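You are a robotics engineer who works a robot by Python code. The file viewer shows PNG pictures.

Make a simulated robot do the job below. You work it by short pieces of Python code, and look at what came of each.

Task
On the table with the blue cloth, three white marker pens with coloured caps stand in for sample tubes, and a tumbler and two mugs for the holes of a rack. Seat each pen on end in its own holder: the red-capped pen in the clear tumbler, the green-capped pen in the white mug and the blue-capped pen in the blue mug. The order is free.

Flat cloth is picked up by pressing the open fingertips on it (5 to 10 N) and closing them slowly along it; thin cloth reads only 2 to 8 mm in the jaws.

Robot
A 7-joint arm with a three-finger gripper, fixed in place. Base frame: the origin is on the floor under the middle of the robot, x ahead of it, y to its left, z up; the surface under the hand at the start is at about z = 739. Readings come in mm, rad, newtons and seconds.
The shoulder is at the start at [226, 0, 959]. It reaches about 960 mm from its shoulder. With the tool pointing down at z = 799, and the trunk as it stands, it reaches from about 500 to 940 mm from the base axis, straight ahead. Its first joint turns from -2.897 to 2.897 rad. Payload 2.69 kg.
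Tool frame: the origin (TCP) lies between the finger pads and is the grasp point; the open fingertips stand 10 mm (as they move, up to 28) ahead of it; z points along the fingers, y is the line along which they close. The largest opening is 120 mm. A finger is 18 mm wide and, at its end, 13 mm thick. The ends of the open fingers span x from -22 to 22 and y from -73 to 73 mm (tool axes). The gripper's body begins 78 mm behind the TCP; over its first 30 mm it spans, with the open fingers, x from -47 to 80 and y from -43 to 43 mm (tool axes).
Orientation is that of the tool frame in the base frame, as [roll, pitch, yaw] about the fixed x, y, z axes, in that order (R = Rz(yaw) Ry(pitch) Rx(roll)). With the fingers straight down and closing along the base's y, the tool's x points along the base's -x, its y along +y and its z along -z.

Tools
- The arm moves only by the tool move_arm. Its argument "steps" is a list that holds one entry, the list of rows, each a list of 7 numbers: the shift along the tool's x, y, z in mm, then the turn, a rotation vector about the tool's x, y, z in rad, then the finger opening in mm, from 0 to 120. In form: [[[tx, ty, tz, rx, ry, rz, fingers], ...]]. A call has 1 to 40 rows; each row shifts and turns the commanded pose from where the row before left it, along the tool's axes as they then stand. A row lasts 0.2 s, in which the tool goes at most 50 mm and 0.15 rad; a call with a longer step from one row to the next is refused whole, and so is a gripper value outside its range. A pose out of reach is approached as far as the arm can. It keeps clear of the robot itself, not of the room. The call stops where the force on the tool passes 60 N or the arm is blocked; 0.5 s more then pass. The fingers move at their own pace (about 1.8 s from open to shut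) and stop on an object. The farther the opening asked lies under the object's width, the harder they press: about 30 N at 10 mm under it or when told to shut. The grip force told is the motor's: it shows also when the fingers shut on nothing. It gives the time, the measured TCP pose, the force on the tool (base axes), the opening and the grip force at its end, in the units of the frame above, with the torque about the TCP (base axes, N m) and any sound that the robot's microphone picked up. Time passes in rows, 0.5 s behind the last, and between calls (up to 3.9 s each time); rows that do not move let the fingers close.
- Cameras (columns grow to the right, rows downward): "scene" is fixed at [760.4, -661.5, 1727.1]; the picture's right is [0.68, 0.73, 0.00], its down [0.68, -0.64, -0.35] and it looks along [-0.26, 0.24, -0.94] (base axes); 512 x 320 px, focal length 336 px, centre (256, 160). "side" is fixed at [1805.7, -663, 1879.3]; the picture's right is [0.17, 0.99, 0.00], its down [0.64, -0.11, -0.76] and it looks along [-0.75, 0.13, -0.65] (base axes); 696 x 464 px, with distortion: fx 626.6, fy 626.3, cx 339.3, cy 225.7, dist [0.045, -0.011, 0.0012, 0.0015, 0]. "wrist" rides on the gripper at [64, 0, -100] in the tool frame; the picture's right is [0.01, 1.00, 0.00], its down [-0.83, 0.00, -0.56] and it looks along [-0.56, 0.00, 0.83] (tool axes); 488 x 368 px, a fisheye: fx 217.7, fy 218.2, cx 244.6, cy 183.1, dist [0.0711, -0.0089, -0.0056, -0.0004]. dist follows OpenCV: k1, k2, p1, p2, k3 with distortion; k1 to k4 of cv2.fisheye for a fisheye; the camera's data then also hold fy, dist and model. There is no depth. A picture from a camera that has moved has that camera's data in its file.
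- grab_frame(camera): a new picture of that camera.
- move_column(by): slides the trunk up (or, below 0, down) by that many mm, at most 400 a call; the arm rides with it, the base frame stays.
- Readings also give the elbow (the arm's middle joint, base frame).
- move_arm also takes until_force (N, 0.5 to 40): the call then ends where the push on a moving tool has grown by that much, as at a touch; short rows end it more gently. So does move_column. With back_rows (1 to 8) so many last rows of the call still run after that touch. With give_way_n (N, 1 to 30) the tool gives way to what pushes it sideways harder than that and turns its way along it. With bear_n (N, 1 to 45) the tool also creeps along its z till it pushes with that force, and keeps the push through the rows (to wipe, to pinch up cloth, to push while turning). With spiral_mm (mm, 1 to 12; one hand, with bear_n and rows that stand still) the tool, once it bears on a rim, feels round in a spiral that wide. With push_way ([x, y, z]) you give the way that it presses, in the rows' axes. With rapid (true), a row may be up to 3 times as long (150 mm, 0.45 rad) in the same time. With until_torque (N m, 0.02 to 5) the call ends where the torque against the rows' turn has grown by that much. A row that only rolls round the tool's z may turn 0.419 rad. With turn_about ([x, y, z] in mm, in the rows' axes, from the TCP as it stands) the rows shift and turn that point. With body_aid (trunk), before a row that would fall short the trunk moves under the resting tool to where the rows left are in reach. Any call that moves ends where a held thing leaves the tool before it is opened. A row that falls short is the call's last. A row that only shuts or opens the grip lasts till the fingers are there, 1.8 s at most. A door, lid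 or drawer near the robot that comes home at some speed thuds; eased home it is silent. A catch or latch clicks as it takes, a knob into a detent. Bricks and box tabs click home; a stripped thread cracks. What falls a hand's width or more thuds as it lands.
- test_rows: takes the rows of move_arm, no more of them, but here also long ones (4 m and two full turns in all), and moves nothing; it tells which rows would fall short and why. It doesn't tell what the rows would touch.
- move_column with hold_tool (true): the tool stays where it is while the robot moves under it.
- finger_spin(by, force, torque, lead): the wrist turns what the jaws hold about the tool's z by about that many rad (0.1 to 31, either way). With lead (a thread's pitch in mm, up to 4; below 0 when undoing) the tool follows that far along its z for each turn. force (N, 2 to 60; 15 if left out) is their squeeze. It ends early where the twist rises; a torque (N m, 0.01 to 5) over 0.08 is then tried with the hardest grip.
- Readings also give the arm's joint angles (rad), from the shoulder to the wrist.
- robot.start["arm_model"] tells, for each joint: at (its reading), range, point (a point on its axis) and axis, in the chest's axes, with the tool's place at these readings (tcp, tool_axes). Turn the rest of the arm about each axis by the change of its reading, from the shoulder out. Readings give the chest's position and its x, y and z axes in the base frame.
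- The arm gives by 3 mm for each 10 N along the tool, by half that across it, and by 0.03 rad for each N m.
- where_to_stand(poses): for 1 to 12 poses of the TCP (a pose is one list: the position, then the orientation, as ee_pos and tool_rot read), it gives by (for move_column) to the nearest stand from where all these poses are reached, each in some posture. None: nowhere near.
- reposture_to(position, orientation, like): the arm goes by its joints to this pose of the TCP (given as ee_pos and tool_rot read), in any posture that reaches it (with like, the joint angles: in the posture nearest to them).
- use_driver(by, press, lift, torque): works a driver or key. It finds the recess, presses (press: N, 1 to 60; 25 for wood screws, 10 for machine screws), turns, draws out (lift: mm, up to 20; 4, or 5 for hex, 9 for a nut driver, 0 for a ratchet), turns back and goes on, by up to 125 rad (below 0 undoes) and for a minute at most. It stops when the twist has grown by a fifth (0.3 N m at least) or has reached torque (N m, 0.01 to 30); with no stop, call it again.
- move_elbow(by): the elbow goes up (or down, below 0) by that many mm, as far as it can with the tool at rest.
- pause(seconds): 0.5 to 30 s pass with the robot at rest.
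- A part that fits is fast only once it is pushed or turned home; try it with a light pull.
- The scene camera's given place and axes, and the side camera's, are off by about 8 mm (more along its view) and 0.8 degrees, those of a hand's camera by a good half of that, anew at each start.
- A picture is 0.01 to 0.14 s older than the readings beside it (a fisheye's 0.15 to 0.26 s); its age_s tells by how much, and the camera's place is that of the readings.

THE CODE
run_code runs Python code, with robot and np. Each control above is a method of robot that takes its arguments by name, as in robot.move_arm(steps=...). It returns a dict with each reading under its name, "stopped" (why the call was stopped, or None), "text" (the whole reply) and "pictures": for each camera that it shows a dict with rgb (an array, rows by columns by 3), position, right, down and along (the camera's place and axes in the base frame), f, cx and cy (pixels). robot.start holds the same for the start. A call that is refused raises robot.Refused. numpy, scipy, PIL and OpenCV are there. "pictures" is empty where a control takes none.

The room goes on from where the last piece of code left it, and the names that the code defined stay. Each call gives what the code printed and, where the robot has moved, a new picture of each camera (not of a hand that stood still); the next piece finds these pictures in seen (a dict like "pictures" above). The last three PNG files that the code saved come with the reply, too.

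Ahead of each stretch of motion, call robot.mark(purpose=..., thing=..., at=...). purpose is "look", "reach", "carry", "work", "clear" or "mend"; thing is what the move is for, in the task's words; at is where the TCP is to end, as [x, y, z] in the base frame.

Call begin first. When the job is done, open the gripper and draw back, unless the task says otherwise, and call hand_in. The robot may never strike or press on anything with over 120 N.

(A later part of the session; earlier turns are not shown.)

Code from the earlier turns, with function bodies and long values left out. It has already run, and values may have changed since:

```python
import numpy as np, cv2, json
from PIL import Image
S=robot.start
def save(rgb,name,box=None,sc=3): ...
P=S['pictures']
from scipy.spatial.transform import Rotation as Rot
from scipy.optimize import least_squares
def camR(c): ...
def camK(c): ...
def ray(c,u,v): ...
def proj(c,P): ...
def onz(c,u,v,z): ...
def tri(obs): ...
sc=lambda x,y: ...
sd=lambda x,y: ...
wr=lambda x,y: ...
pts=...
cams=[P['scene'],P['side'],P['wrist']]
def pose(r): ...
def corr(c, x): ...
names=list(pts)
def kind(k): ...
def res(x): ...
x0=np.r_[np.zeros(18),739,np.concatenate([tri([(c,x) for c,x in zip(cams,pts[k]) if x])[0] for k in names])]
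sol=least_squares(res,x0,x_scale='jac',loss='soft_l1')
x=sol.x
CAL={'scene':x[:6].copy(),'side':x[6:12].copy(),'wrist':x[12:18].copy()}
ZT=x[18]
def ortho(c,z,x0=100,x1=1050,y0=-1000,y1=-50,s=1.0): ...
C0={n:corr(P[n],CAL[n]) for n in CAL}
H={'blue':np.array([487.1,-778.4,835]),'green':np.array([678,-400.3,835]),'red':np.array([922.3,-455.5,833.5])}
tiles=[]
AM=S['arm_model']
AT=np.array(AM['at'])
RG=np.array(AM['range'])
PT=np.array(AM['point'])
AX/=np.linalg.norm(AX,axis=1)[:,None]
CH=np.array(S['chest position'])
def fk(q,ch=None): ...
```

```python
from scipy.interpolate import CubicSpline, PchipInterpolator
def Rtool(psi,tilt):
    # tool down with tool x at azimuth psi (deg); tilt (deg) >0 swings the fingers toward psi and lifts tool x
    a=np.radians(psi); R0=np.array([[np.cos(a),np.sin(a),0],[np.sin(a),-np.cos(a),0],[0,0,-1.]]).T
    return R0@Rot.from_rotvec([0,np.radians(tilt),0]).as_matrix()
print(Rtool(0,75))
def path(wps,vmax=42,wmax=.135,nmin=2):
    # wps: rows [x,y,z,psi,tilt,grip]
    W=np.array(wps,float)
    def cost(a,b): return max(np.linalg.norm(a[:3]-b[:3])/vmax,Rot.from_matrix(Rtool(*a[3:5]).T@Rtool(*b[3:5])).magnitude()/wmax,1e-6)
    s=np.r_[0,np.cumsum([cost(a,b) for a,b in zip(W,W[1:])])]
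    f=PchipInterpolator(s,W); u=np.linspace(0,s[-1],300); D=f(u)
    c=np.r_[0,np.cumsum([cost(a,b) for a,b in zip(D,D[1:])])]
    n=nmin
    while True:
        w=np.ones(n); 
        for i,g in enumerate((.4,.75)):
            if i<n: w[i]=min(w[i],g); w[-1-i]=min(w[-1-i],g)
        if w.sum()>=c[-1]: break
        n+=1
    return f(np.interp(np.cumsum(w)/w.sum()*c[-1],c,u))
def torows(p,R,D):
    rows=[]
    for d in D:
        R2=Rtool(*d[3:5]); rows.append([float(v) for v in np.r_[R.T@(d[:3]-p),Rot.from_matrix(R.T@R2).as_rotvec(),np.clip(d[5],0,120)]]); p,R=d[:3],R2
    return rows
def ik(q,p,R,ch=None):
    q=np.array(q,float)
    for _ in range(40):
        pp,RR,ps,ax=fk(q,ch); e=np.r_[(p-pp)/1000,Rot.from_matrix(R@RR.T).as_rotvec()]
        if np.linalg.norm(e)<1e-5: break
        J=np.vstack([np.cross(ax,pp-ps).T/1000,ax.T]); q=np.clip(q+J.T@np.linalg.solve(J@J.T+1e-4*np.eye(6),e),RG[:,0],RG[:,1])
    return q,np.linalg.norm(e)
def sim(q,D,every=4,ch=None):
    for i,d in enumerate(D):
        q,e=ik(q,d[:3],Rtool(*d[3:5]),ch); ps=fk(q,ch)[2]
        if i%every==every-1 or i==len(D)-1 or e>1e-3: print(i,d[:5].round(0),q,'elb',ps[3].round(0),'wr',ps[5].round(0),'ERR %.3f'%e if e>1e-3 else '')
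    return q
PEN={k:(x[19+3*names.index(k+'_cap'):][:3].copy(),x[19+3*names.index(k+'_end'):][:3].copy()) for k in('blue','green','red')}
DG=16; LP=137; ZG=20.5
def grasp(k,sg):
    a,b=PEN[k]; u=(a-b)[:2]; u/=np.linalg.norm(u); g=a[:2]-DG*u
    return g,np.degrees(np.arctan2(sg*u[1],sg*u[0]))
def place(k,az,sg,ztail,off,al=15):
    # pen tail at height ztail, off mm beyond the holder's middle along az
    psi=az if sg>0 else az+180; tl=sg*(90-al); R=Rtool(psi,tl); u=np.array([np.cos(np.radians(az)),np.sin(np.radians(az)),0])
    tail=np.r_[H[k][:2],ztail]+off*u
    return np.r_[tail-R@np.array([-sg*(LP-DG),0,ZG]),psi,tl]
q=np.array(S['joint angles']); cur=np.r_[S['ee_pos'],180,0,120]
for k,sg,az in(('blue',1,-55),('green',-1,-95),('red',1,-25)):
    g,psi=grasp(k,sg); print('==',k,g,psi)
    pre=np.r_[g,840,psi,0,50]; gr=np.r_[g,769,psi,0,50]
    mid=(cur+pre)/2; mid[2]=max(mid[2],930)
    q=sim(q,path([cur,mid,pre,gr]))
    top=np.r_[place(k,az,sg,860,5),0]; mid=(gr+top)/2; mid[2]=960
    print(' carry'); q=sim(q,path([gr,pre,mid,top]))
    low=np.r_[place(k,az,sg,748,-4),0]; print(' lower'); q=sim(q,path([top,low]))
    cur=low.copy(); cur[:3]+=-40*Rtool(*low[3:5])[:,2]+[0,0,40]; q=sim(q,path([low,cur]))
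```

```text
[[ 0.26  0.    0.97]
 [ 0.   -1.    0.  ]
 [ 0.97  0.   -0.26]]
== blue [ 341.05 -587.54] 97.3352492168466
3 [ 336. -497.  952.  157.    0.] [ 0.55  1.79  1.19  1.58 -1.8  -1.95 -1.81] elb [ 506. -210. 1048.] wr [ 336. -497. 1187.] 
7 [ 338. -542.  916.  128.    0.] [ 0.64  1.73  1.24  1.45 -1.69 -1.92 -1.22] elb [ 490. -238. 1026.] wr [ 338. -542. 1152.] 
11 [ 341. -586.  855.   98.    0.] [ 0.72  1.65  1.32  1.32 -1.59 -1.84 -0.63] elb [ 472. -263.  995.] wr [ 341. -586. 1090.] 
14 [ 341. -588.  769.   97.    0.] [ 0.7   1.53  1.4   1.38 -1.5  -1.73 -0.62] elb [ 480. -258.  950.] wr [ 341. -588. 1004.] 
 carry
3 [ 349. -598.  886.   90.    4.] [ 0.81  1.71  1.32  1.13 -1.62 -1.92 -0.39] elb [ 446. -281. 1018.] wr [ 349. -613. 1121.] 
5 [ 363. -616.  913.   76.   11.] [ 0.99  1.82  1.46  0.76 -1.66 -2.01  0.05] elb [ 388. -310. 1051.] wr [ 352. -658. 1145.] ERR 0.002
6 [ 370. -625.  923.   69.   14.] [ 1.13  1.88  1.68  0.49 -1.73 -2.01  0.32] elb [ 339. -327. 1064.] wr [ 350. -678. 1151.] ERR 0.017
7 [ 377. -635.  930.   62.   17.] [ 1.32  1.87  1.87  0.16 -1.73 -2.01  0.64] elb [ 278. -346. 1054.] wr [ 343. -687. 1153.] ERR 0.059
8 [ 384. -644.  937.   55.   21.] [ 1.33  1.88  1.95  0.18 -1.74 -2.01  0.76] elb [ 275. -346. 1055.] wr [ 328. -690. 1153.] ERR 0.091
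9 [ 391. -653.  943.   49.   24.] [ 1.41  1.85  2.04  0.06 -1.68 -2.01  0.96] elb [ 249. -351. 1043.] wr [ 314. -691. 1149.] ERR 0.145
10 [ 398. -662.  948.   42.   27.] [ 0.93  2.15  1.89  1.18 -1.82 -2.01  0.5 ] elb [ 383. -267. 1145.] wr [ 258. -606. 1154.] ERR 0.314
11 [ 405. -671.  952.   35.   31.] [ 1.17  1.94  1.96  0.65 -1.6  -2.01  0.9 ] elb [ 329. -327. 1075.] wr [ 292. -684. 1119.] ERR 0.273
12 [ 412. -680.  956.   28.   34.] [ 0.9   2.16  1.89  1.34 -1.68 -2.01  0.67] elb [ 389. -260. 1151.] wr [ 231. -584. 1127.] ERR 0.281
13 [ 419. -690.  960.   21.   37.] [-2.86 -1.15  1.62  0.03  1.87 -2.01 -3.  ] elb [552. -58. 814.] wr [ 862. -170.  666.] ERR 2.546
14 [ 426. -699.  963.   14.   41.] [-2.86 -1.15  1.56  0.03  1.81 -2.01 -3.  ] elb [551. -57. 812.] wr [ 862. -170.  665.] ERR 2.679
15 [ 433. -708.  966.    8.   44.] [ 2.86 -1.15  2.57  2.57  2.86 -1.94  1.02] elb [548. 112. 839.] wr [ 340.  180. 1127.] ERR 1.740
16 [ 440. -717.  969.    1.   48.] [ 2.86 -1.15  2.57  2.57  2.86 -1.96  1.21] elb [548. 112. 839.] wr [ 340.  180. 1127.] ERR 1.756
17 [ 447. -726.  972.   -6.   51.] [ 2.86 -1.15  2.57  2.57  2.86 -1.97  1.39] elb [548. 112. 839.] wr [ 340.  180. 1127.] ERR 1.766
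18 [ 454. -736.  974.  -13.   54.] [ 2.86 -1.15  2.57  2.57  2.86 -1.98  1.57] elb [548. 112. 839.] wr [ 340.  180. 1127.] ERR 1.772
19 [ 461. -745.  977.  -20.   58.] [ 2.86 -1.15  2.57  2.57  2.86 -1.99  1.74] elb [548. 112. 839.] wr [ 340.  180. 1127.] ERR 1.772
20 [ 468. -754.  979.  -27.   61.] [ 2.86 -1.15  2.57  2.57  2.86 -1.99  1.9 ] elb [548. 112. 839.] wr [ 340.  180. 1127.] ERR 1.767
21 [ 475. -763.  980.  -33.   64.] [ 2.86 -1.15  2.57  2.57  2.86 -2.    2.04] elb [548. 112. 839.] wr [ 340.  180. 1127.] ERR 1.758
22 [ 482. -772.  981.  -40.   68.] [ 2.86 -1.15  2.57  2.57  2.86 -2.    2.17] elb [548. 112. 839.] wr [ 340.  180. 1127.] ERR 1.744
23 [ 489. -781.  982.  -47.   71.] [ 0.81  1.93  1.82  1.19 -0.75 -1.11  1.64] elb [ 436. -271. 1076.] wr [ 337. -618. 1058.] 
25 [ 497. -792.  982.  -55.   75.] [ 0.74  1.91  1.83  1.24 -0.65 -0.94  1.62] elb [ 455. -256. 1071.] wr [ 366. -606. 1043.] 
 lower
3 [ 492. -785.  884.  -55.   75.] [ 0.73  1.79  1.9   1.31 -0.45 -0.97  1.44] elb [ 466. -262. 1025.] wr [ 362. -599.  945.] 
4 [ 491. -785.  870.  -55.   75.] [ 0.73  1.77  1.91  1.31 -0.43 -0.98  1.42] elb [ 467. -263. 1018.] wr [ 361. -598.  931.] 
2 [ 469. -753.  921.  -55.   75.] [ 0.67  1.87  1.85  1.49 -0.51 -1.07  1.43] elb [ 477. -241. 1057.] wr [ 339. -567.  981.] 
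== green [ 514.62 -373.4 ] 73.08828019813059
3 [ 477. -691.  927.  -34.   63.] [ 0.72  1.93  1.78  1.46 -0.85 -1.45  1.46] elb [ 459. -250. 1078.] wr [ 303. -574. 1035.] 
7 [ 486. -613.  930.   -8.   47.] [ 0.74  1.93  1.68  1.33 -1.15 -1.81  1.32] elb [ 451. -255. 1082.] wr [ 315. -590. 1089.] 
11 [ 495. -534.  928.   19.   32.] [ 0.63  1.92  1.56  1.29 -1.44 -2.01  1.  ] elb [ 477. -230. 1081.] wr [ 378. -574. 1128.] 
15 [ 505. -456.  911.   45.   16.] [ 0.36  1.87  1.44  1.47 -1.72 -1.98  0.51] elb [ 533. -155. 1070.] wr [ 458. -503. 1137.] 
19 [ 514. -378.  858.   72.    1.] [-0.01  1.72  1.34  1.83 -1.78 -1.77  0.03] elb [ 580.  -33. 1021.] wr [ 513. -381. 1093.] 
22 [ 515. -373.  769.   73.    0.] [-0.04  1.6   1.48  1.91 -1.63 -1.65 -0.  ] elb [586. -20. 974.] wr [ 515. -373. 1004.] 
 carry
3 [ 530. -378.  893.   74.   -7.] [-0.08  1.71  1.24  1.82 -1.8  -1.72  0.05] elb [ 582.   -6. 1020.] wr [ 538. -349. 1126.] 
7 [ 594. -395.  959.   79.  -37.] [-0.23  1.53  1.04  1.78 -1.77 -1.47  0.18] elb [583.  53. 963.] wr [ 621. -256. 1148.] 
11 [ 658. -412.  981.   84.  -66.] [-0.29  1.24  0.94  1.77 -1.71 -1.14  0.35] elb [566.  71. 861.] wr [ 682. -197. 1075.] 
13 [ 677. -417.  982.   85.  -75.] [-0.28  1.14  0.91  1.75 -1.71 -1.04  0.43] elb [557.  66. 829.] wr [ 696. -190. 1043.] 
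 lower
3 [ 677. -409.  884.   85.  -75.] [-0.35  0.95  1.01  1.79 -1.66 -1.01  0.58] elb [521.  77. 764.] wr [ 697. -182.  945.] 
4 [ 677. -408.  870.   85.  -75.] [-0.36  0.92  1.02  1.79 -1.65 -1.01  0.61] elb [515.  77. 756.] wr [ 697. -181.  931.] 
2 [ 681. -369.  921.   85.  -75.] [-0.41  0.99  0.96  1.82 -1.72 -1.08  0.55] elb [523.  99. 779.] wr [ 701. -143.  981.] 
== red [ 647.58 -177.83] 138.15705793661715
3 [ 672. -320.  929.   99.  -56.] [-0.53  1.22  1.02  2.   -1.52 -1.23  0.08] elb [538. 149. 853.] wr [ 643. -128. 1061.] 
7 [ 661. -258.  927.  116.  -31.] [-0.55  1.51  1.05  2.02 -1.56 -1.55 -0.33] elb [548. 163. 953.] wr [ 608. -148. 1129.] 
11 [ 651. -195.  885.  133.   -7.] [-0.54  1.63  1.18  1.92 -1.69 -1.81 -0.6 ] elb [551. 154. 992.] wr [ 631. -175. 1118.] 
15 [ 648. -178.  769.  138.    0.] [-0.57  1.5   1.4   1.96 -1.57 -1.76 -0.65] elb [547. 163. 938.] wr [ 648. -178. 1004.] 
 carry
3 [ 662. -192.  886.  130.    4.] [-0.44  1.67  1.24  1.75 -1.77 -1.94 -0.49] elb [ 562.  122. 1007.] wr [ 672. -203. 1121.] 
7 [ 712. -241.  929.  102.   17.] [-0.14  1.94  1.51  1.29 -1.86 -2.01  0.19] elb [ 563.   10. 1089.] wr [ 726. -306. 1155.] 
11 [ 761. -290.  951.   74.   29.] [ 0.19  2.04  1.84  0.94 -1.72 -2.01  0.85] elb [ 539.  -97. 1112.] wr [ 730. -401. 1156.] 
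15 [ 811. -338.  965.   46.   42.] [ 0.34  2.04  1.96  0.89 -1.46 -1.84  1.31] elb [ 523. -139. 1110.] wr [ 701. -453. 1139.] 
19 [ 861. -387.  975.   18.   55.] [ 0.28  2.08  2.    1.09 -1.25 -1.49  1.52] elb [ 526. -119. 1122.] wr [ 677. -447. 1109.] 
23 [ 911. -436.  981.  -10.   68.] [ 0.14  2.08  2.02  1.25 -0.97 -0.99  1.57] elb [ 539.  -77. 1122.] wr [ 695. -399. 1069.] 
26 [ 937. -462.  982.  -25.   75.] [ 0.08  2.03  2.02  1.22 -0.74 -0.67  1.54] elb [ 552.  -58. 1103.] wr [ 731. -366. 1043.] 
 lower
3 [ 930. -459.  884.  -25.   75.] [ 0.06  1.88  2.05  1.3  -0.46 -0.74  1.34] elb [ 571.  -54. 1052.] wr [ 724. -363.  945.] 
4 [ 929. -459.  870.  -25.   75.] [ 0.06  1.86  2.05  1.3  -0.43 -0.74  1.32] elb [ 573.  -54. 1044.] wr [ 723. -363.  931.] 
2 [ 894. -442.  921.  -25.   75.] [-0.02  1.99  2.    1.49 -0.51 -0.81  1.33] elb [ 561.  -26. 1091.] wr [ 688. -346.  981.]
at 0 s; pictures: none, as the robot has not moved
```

```python
LOG=[S]; CMD={'p':pose(S)[0],'R':pose(S)[1],'w':np.r_[S['ee_pos'],180,0,120]}
def run(D,extra=None,**kw):
    rows=torows(CMD['p'],CMD['R'],D)+(extra or [])
    r=robot.move_arm(steps=[rows],**kw); LOG.append(r)
    CMD.update(p=np.array(D[-1][:3]),R=Rtool(*D[-1][3:5]),w=np.r_[D[-1][:5],rows[-1][6]])
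    p,R=pose(r); print(r['text']); print('err',p-CMD['p'],Rot.from_matrix(R@CMD['R'].T).as_rotvec()*1000,'stopped',r['stopped'])
    return r
def test(D):
    t=robot.test_rows(steps=[torows(CMD['p'],CMD['R'],D)]); print(t['text']); return t
g,psi=grasp('blue',1)
pre=np.r_[g,830,psi,0,50]; mid=CMD['w']*.3+pre*.7; mid[2]=895
D=path([CMD['w'],mid,pre]); print(D)
t=test(D)
```

```text
[[ 333.86 -466.73  967.81  177.07    0.    117.52]
 [ 334.36 -475.05  964.56  171.59    0.    112.88]
 [ 335.02 -486.13  958.35  164.27    0.    106.68]
 [ 335.68 -497.21  950.26  156.96    0.    100.49]
 [ 336.34 -508.29  940.58  149.64    0.     94.29]
 [ 337.   -519.38  929.6   142.33    0.     88.1 ]
 [ 337.66 -530.46  917.63  135.01    0.     81.9 ]
 [ 338.31 -541.54  904.94  127.69    0.     75.71]
 [ 338.97 -552.62  891.69  120.38    0.     69.51]
 [ 339.63 -563.71  875.06  113.06    0.     63.32]
 [ 340.29 -574.79  855.07  105.75    0.     57.12]
 [ 340.79 -583.1   838.84  100.26    0.     52.48]
 [ 341.05 -587.54  830.     97.34    0.     50.  ]]
every row is in reach
at 0 s; pictures: scene, wrist, side
```

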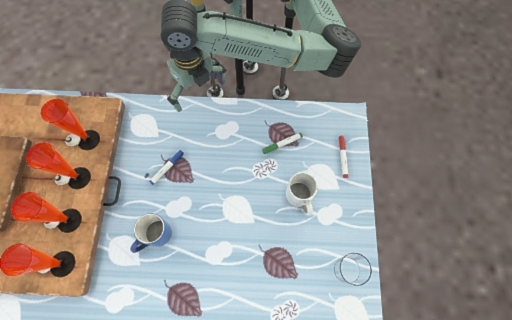

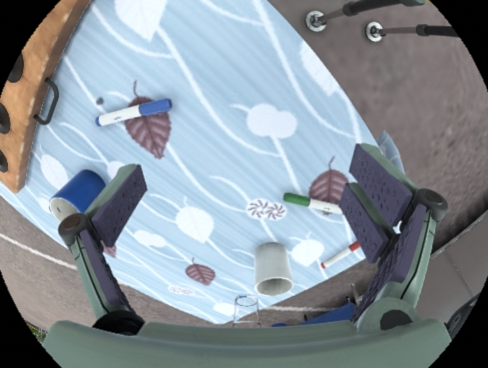

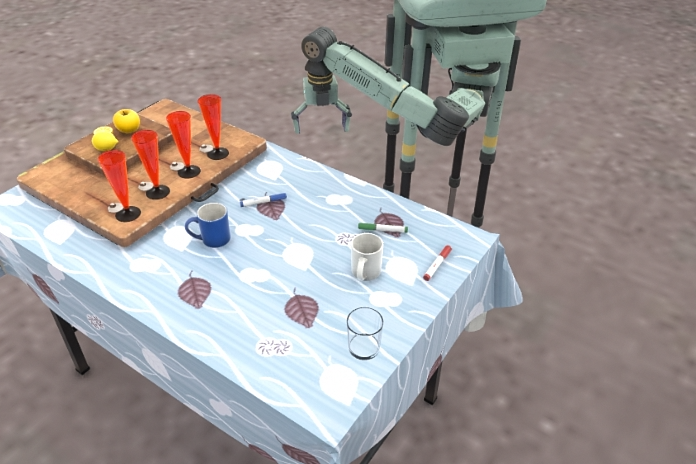

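```python
robot.mark(purpose='reach',thing='blue-capped pen',at=[float(g[0]),float(g[1]),769.])
r=run(D)
save(r['pictures']['wrist']['rgb'],'wrist.png',None,3)
print({a:b for a,b in r['pictures']['wrist'].items() if a!='rgb'})
```

```text
time_s: 3.0
ee_pos: [341.9, -588.9, 830.0]
tool_rot: [-3.141, 0.002, 1.693]
force: [-0.8, 0.1, 0.0]
moment: [0.0, -0.02, -0.02]
gripper_width: 49.6
grip_force: 0.1
joint angles: [0.703, 1.703, 1.454, 1.335, -1.672, -1.714, -0.604]
elbow: [475.3, -257.2, 1011.3]
joints allow a turn about the tool's z of: [3.491, -2.443]
trunk travel left (down, up): [-536.0, 78.0]
chest position: [125.5, -0.6, 958.7]
chest axes: [[1.0, 0.0, 0.0], [0.0, 1.0, 0.0001], [0.0, -0.0001, 1.0]]
err [ 0.85 -1.36 -0.  ] [-2.06  0.34 -5.82] stopped None
Traceback (most recent call last):
  File "code7", line 4, in <module>
    save(r['pictures']['wrist']['rgb'],'wrist.png',None,3)
         ~~~~~~~~~~~~~^^^^^^^^^
KeyError: 'wrist'
at 3 s; pictures: scene, wrist, side
```

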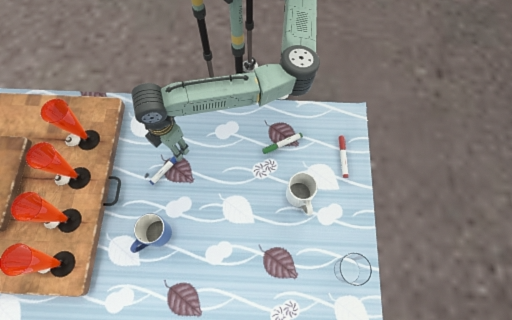

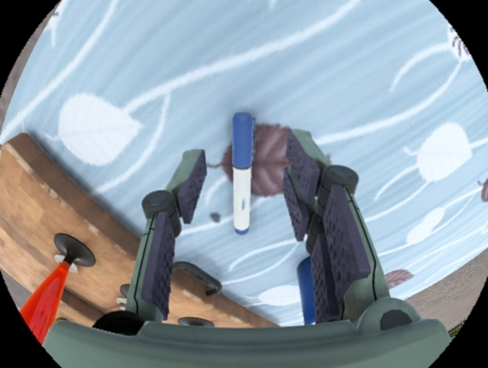

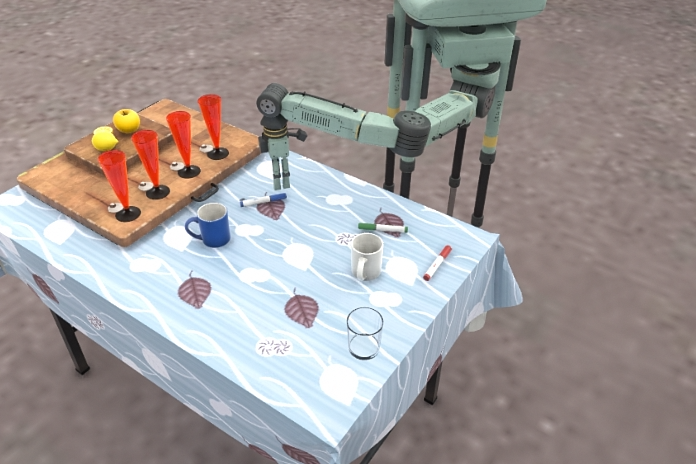

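```python
P1=dict(seen); r1=r
save(P1['wrist']['rgb'],'wrist.png',None,3)
save(P1['wrist']['rgb'],'wrist2.png',(140,90,360,260),6)
save(P1['side']['rgb'],'side.png',(220,70,340,230),6)
print({a:b for a,b in P1['wrist'].items() if a!='rgb'})
c=corr(P1['wrist'],CAL['wrist'])
for j,k in enumerate(names): print(k,((proj(c,x[19+3*j:22+3*j])[0]+.5)*3).round(0))
```

```text
{'position': array([ 333.8, -524.5,  930.5]), 'right': array([0.99, 0.13, 0.  ]), 'down': array([ 0.1 , -0.82,  0.56]), 'along': array([ 0.07, -0.55, -0.83]), 'f': 217.7, 'cx': 244.6, 'cy': 183.1, 'fy': 218.2, 'dist': array([ 0.07, -0.01, -0.01, -0.  ]), 'model': 'fisheye', 'age_s': 0.214}
blue_cap [730. 336.]
blue_end [732. 696.]
blue_joint [731. 497.]
green_cap [1356.  -74.]
green_joint [1379. -157.]
green_end [1397. -243.]
red_cap [1468. -223.]
red_joint [1525. -148.]
red_end [1600.    1.]
bluemug_rim [1022.  969.]
whitemug_rim [1695.  233.]
tumbler_rim [1717.  471.]
leaf1tip [1003.  478.]
leaf1stem [592. 482.]
leaf2stem [1140. -347.]
leaf3stem [1446.  526.]
leaf3tip [1542.  527.]
leaf4stem [1094.  851.]
spot [652. 656.]
wleaftip [426. 384.]
wleaf2tip [1427.  451.]
wleaf3tip [1603.   60.]
at 3 s; pictures: wrist.png, wrist2.png, side.png
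```

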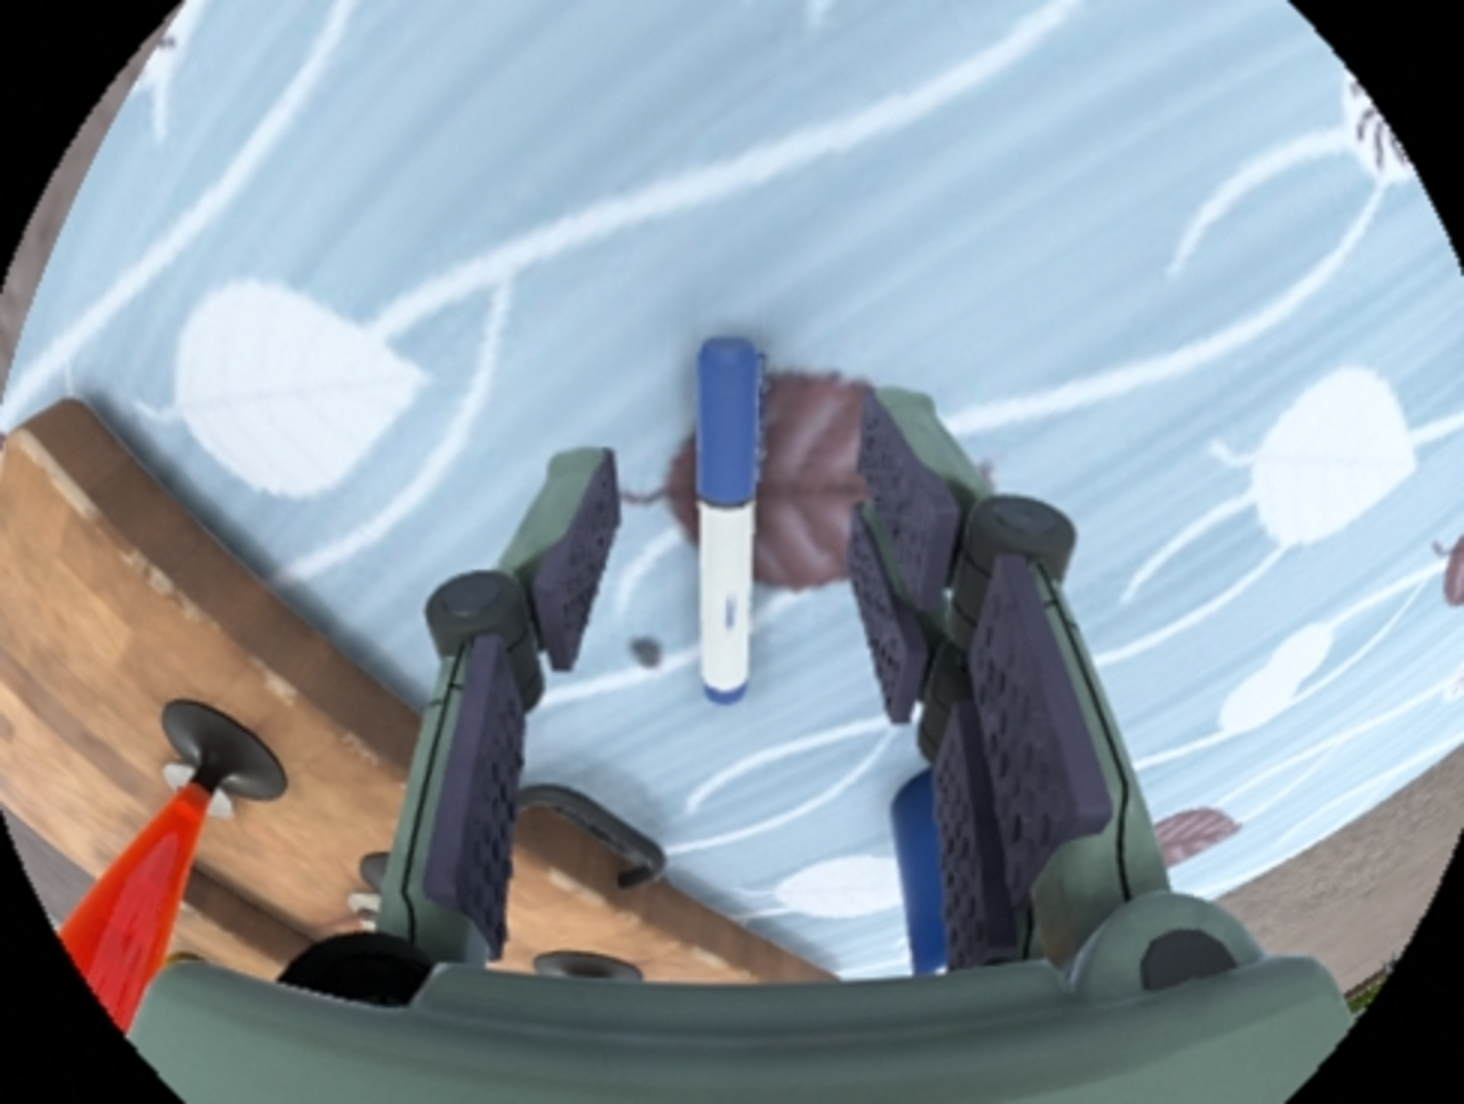

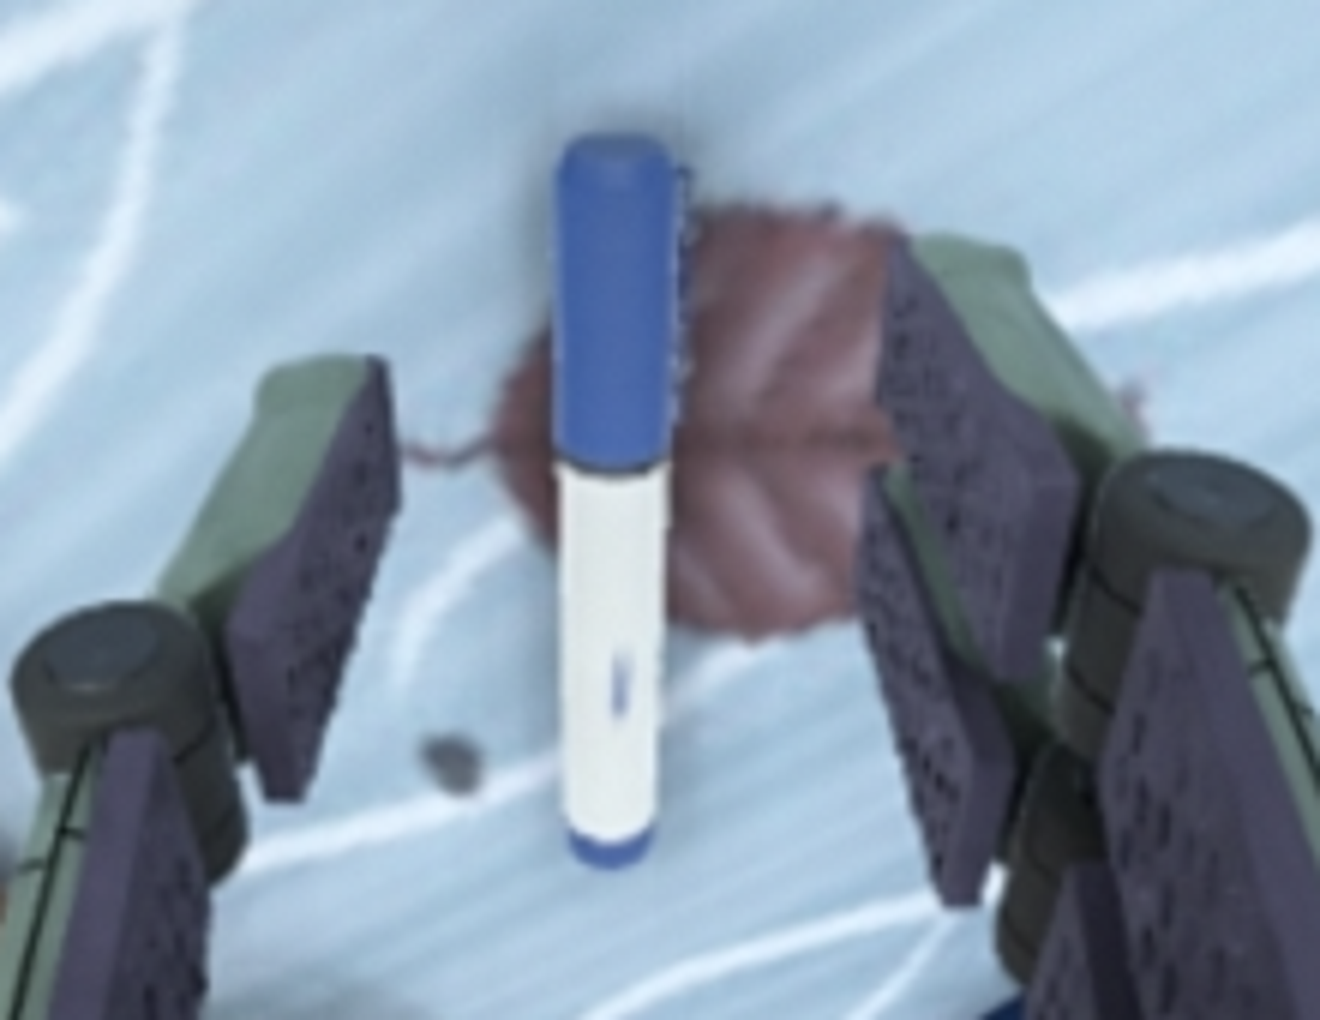

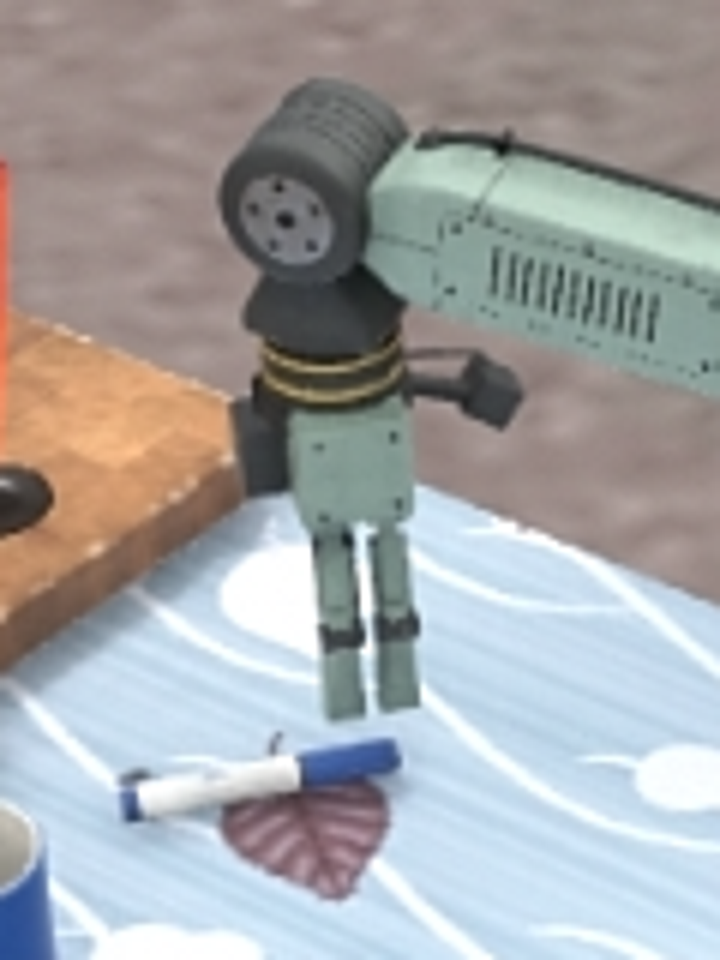

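```python
VIEWS={'sc0':('scene',P['scene']),'sd0':('side',P['side']),'w0':('wrist',P['wrist']),'w1':('wrist',P1['wrist'])}
OBS={k:{n:o for n,o in zip(('sc0','sd0','w0'),v) if o} for k,v in pts.items()}
w2=lambda x,y:(140+x/6-.5,90+y/6-.5)
for k,o in {'blue_cap':w2(617,151),'blue_end':w2(611,842),'spot':w2(451,764),'wleaftip':wr(429,380),'wleaf2tip':wr(1418,467),'leaf1tip':wr(999,484),'leaf3stem':wr(1435,542)}.items(): OBS[k]['w1']=o
OBS['curl1']={'w0':wr(181,374),'w1':wr(690,811),'sc0':sc(92,462)}
OBS['curl2']={'w0':wr(632,531),'w1':wr(1171,274),'sc0':sc(491,327),'sd0':sd(553,262)}
OBS['curl3']={'w0':wr(452,587),'w1':wr(1127,603),'sc0':sc(399,476),'sd0':sd(381,321)}
OBS['wstem2']={'w0':wr(558,590),'w1':wr(1214,442),'sc0':sc(477,416),'sd0':sd(488,311)}
TIPS=[('w0',S,wr(1070,432),(22,60,10)),('w0',S,wr(1047,515),(4,60,10)),('w0',S,wr(1036,550),(-4,60,10)),('w0',S,wr(1016,618),(-22,60,10)),('w0',S,wr(421,494),(9,-60,10)),('w0',S,wr(441,569),(-9,-60,10)),
('w1',r1,w2(386,358),(9,-24.8,None)),('w1',r1,w2(401,505),(-9,-24.8,None)),('w1',r1,w2(886,237),(22,24.8,None)),('w1',r1,w2(873,400),(4,24.8,None)),('w1',r1,w2(868,468),(-4,24.8,None))]
IX={'scene':0,'side':1,'wrist':2}
def bundle():
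    global CAL,ZT,PT3
    nm=list(OBS)
    def res(x):
        cs={n:corr(c,x[6*IX[t]:6*IX[t]+6]) for n,(t,c) in VIEWS.items()}; zt=x[18]; r=[]
        for j,k in enumerate(nm):
            p=x[20+3*j:23+3*j]
            for n,o in OBS[k].items(): r+=list((proj(cs[n],p)[0]-o)/0.7)
            if kind(k)=='flat': r.append((p[2]-zt)/.2)
            if kind(k)=='pen': r.append((p[2]-zt-9)/1)
        for n,rr,o,t in TIPS:
            p,R=pose(rr); r+=list((proj(cs[n],p+R@np.array([t[0],t[1],x[19] if t[2] is None else t[2]]))[0]-o)/1.0)
        for i,(a,b) in enumerate([(6,.009),(6,.009),(3,.005)]):
            r+=list(x[6*i:6*i+3]/(np.array([a,a,1.6*a])))+list(x[6*i+3:6*i+6]/b)
        r.append((zt-739)/2); return np.array(r)
    x0=np.r_[CAL['scene'],CAL['side'],CAL['wrist'],739,27,np.concatenate([tri([(corr(VIEWS[n][1],CAL[VIEWS[n][0]]),o) for n,o in OBS[k].items()])[0] for k in nm])]
    sol=least_squares(res,x0,x_scale='jac',loss='soft_l1',f_scale=2); x=sol.x
    print(sol.cost,len(sol.fun),[ (x[6*i:6*i+3],np.degrees(x[6*i+3:6*i+6])) for i in range(3)],'table',x[18],'tip',x[19])
    CAL={n:x[6*i:6*i+6].copy() for n,i in IX.items()}; ZT=x[18]; PT3={k:x[20+3*j:23+3*j].copy() for j,k in enumerate(nm)}
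    for k in nm:
        if kind(k)!='flat': print(k,PT3[k])
bundle()
p,R=pose(r1)
for k in('blue_cap','blue_end'): print(k,R.T@(PT3[k]-p),R.T@(onz(corr(P1['wrist'],CAL['wrist']),*OBS[k]['w1'],ZT+9)-p))
c=corr(P1['wrist'],CAL['wrist'])
print('cap dia',np.linalg.norm(onz(c,*w2(555,330),ZT+9)-onz(c,*w2(676,330),ZT+9)),'body',np.linalg.norm(onz(c,*w2(560,560),ZT+9)-onz(c,*w2(666,560),ZT+9)))
```

```text
87.85253265916057 230 [(array([-0.25,  6.36,  0.16]), array([-1.4 ,  0.34, -0.23])), (array([-6.02,  2.08, -3.88]), array([-0.23,  0.11,  0.44])), (array([-0.4 , -4.4 ,  5.38]), array([ 0.28, -0.24,  0.29]))] table 733.255876610911 tip 30.205496992285692
blue_cap [ 337.65 -574.44  742.17]
blue_end [ 352.91 -710.87  742.23]
blue_joint [ 343.62 -624.71  743.08]
green_cap [ 509.94 -390.92  742.47]
green_joint [ 523.62 -342.    742.38]
green_end [ 551.08 -260.18  742.39]
red_cap [ 638.05 -170.1   742.2 ]
red_joint [ 673.38 -201.83  742.23]
red_end [ 740.07 -262.7   741.92]
bluemug_rim [ 484.78 -782.48  829.32]
whitemug_rim [ 678.41 -403.44  828.05]
tumbler_rim [ 923.67 -460.81  827.68]
blue_cap [15.04 -2.41 87.8 ] [15.   -2.34 87.72]
blue_end [-122.22   -3.89   88.02] [-120.16   -4.43   87.99]
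cap dia 18.173599068613896 body 17.637797558131258
at 3 s; pictures: none, as the robot has not moved
```

```python
PEN={k:(PT3[k+'_cap'],PT3[k+'_end']) for k in('blue','green','red')}
H={'blue':PT3['bluemug_rim'],'green':PT3['whitemug_rim'],'red':PT3['tumbler_rim']}
DG=16.5
g,psi=grasp('blue',1); g=g+[0,0.5]; print(g,psi)
a=CMD['w']; b=np.r_[g,768,psi+.2,0,40]
D=[np.r_[(a+(b-a)*min(1,f*1.3))[:2],a[2]+(b[2]-a[2])*f,(a+(b-a)*min(1,f*1.3))[3:]] for f in(.25,.6,.83,.95,1)]
r=run(D,extra=[[0,0,0,0,0,0,0]])
```

```text
[ 339.48 -590.34] 96.38435244940709
time_s: 5.6
ee_pos: [338.5, -591.3, 769.4]
tool_rot: [3.14, 0.002, 1.685]
force: [0.3, -0.2, 2.5]
moment: [0.03, 0.0, -0.03]
gripper_width: 20.3
grip_force: 26.1
joint angles: [0.7, 1.63, 1.525, 1.367, -1.618, -1.628, -0.611]
elbow: [478.0, -257.9, 979.0]
joints allow a turn about the tool's z of: [3.491, -2.443]
trunk travel left (down, up): [-536.0, 78.0]
chest position: [125.4, -0.5, 958.1]
chest axes: [[1.0, 0.0, 0.0001], [0.0, 1.0, -0.0002], [-0.0001, 0.0002, 1.0]]
err [-0.98 -0.96  1.4 ] [-1.8  -1.81 -0.71] stopped None
at 6 s; pictures: scene, wrist, side
```

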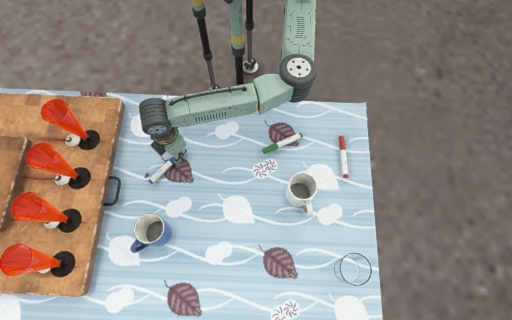

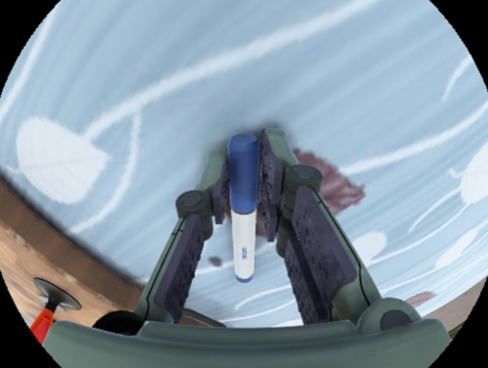

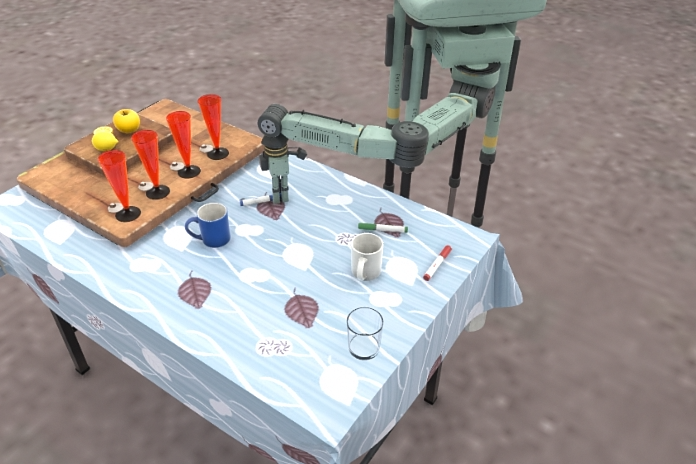

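```python
P2=dict(seen); r2=r
save(P2['wrist']['rgb'],'wrist.png',None,3)
save(P2['wrist']['rgb'],'wrist2.png',(140,110,360,300),6)
save(P2['side']['rgb'],'side.png',(220,90,340,250),6)
def towrist(w):
    w=np.array(w,float); w[:3]-=235*Rtool(*w[3:5])[:,2]; return w
def totcp(w):
    w=np.array(w,float); w[:3]+=235*Rtool(*w[3:5])[:,2]; return w
def carry(top,lift=45,bump=25):
    a=CMD['w'].copy(); a1=a.copy(); a1[2]+=lift
    A,B=towrist(a1),towrist(top); wps=[a,a1]
    for f in np.linspace(0,1,9)[1:]:
        w=A+(B-A)*f; ft=1-(1-f)**1.5; w[4]=A[4]+(B[4]-A[4])*ft; w[2]+=bump*np.sin(np.pi*f); wps.append(totcp(w))
    return path(wps)
def show(D,sg):
    for d in D[::2].tolist()+[D[-1]]:
        d=np.array(d); print(d[:5].round(0),'tail',(d[:3]+Rtool(*d[3:5])@[-sg*(LP-DG),0,ZG]).round(0))
top=np.r_[place('blue',-55,1,858,0),0]
D=carry(top); show(D,1); sim(r['joint angles'],D)
t=test(D)
```

```text
[ 339. -590.  785.   97.    0.] tail [ 353. -710.  764.]
[ 344. -571.  822.   90.    5.] tail [ 344. -689.  791.]
[ 354. -538.  828.   78.   14.] tail [ 330. -648.  780.]
[ 382. -511.  844.   65.   22.] tail [ 338. -605.  780.]
[ 420. -504.  864.   52.   31.] tail [ 362. -578.  784.]
[ 462. -504.  885.   39.   39.] tail [ 398. -555.  794.]
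[ 503. -526.  907.   25.   46.] tail [ 441. -555.  805.]
[ 537. -561.  928.   12.   53.] tail [ 482. -572.  819.]
[ 555. -609.  947.   -2.   60.] tail [ 512. -607.  832.]
[ 560. -663.  963.  -17.   65.] tail [ 530. -654.  845.]
[ 546. -718.  975.  -31.   70.] tail [ 528. -707.  855.]
[ 517. -767.  979.  -46.   74.] tail [ 507. -757.  858.]
[ 491. -792.  980.  -55.   75.] tail [ 485. -782.  858.]
[ 491. -792.  980.  -55.   75.] tail [ 485. -782.  858.]
3 [ 348. -553.  824.   84.    9.] [ 0.7   1.71  1.48  1.33 -1.74 -1.84 -0.37] elb [ 475. -257. 1011.] wr [ 344. -591. 1057.] 
7 [ 400. -505.  854.   58.   27.] [ 0.71  1.87  1.68  1.3  -1.83 -2.01  0.14] elb [ 463. -253. 1061.] wr [ 345. -595. 1064.] 
11 [ 483. -511.  896.   32.   42.] [ 0.75  2.03  1.9   1.29 -1.64 -1.99  0.73] elb [ 443. -248. 1108.] wr [ 348. -596. 1069.] 
15 [ 549. -584.  937.    5.   57.] [ 0.79  2.09  2.02  1.26 -1.3  -1.75  1.18] elb [ 429. -251. 1122.] wr [ 353. -600. 1067.] 
19 [ 556. -691.  969.  -24.   68.] [ 0.81  2.09  2.07  1.26 -1.01 -1.35  1.4 ] elb [ 425. -253. 1123.] wr [ 357. -602. 1057.] 
23 [ 501. -784.  980.  -52.   75.] [ 0.8   2.06  2.06  1.25 -0.78 -0.91  1.46] elb [ 430. -257. 1111.] wr [ 361. -605. 1042.] 
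24 [ 491. -792.  980.  -55.   75.] [ 0.8   2.05  2.06  1.25 -0.76 -0.86  1.46] elb [ 431. -257. 1110.] wr [ 361. -606. 1041.] 
every row is in reach
at 6 s; pictures: scene, wrist, side, wrist.png, wrist2.png, side.png
```

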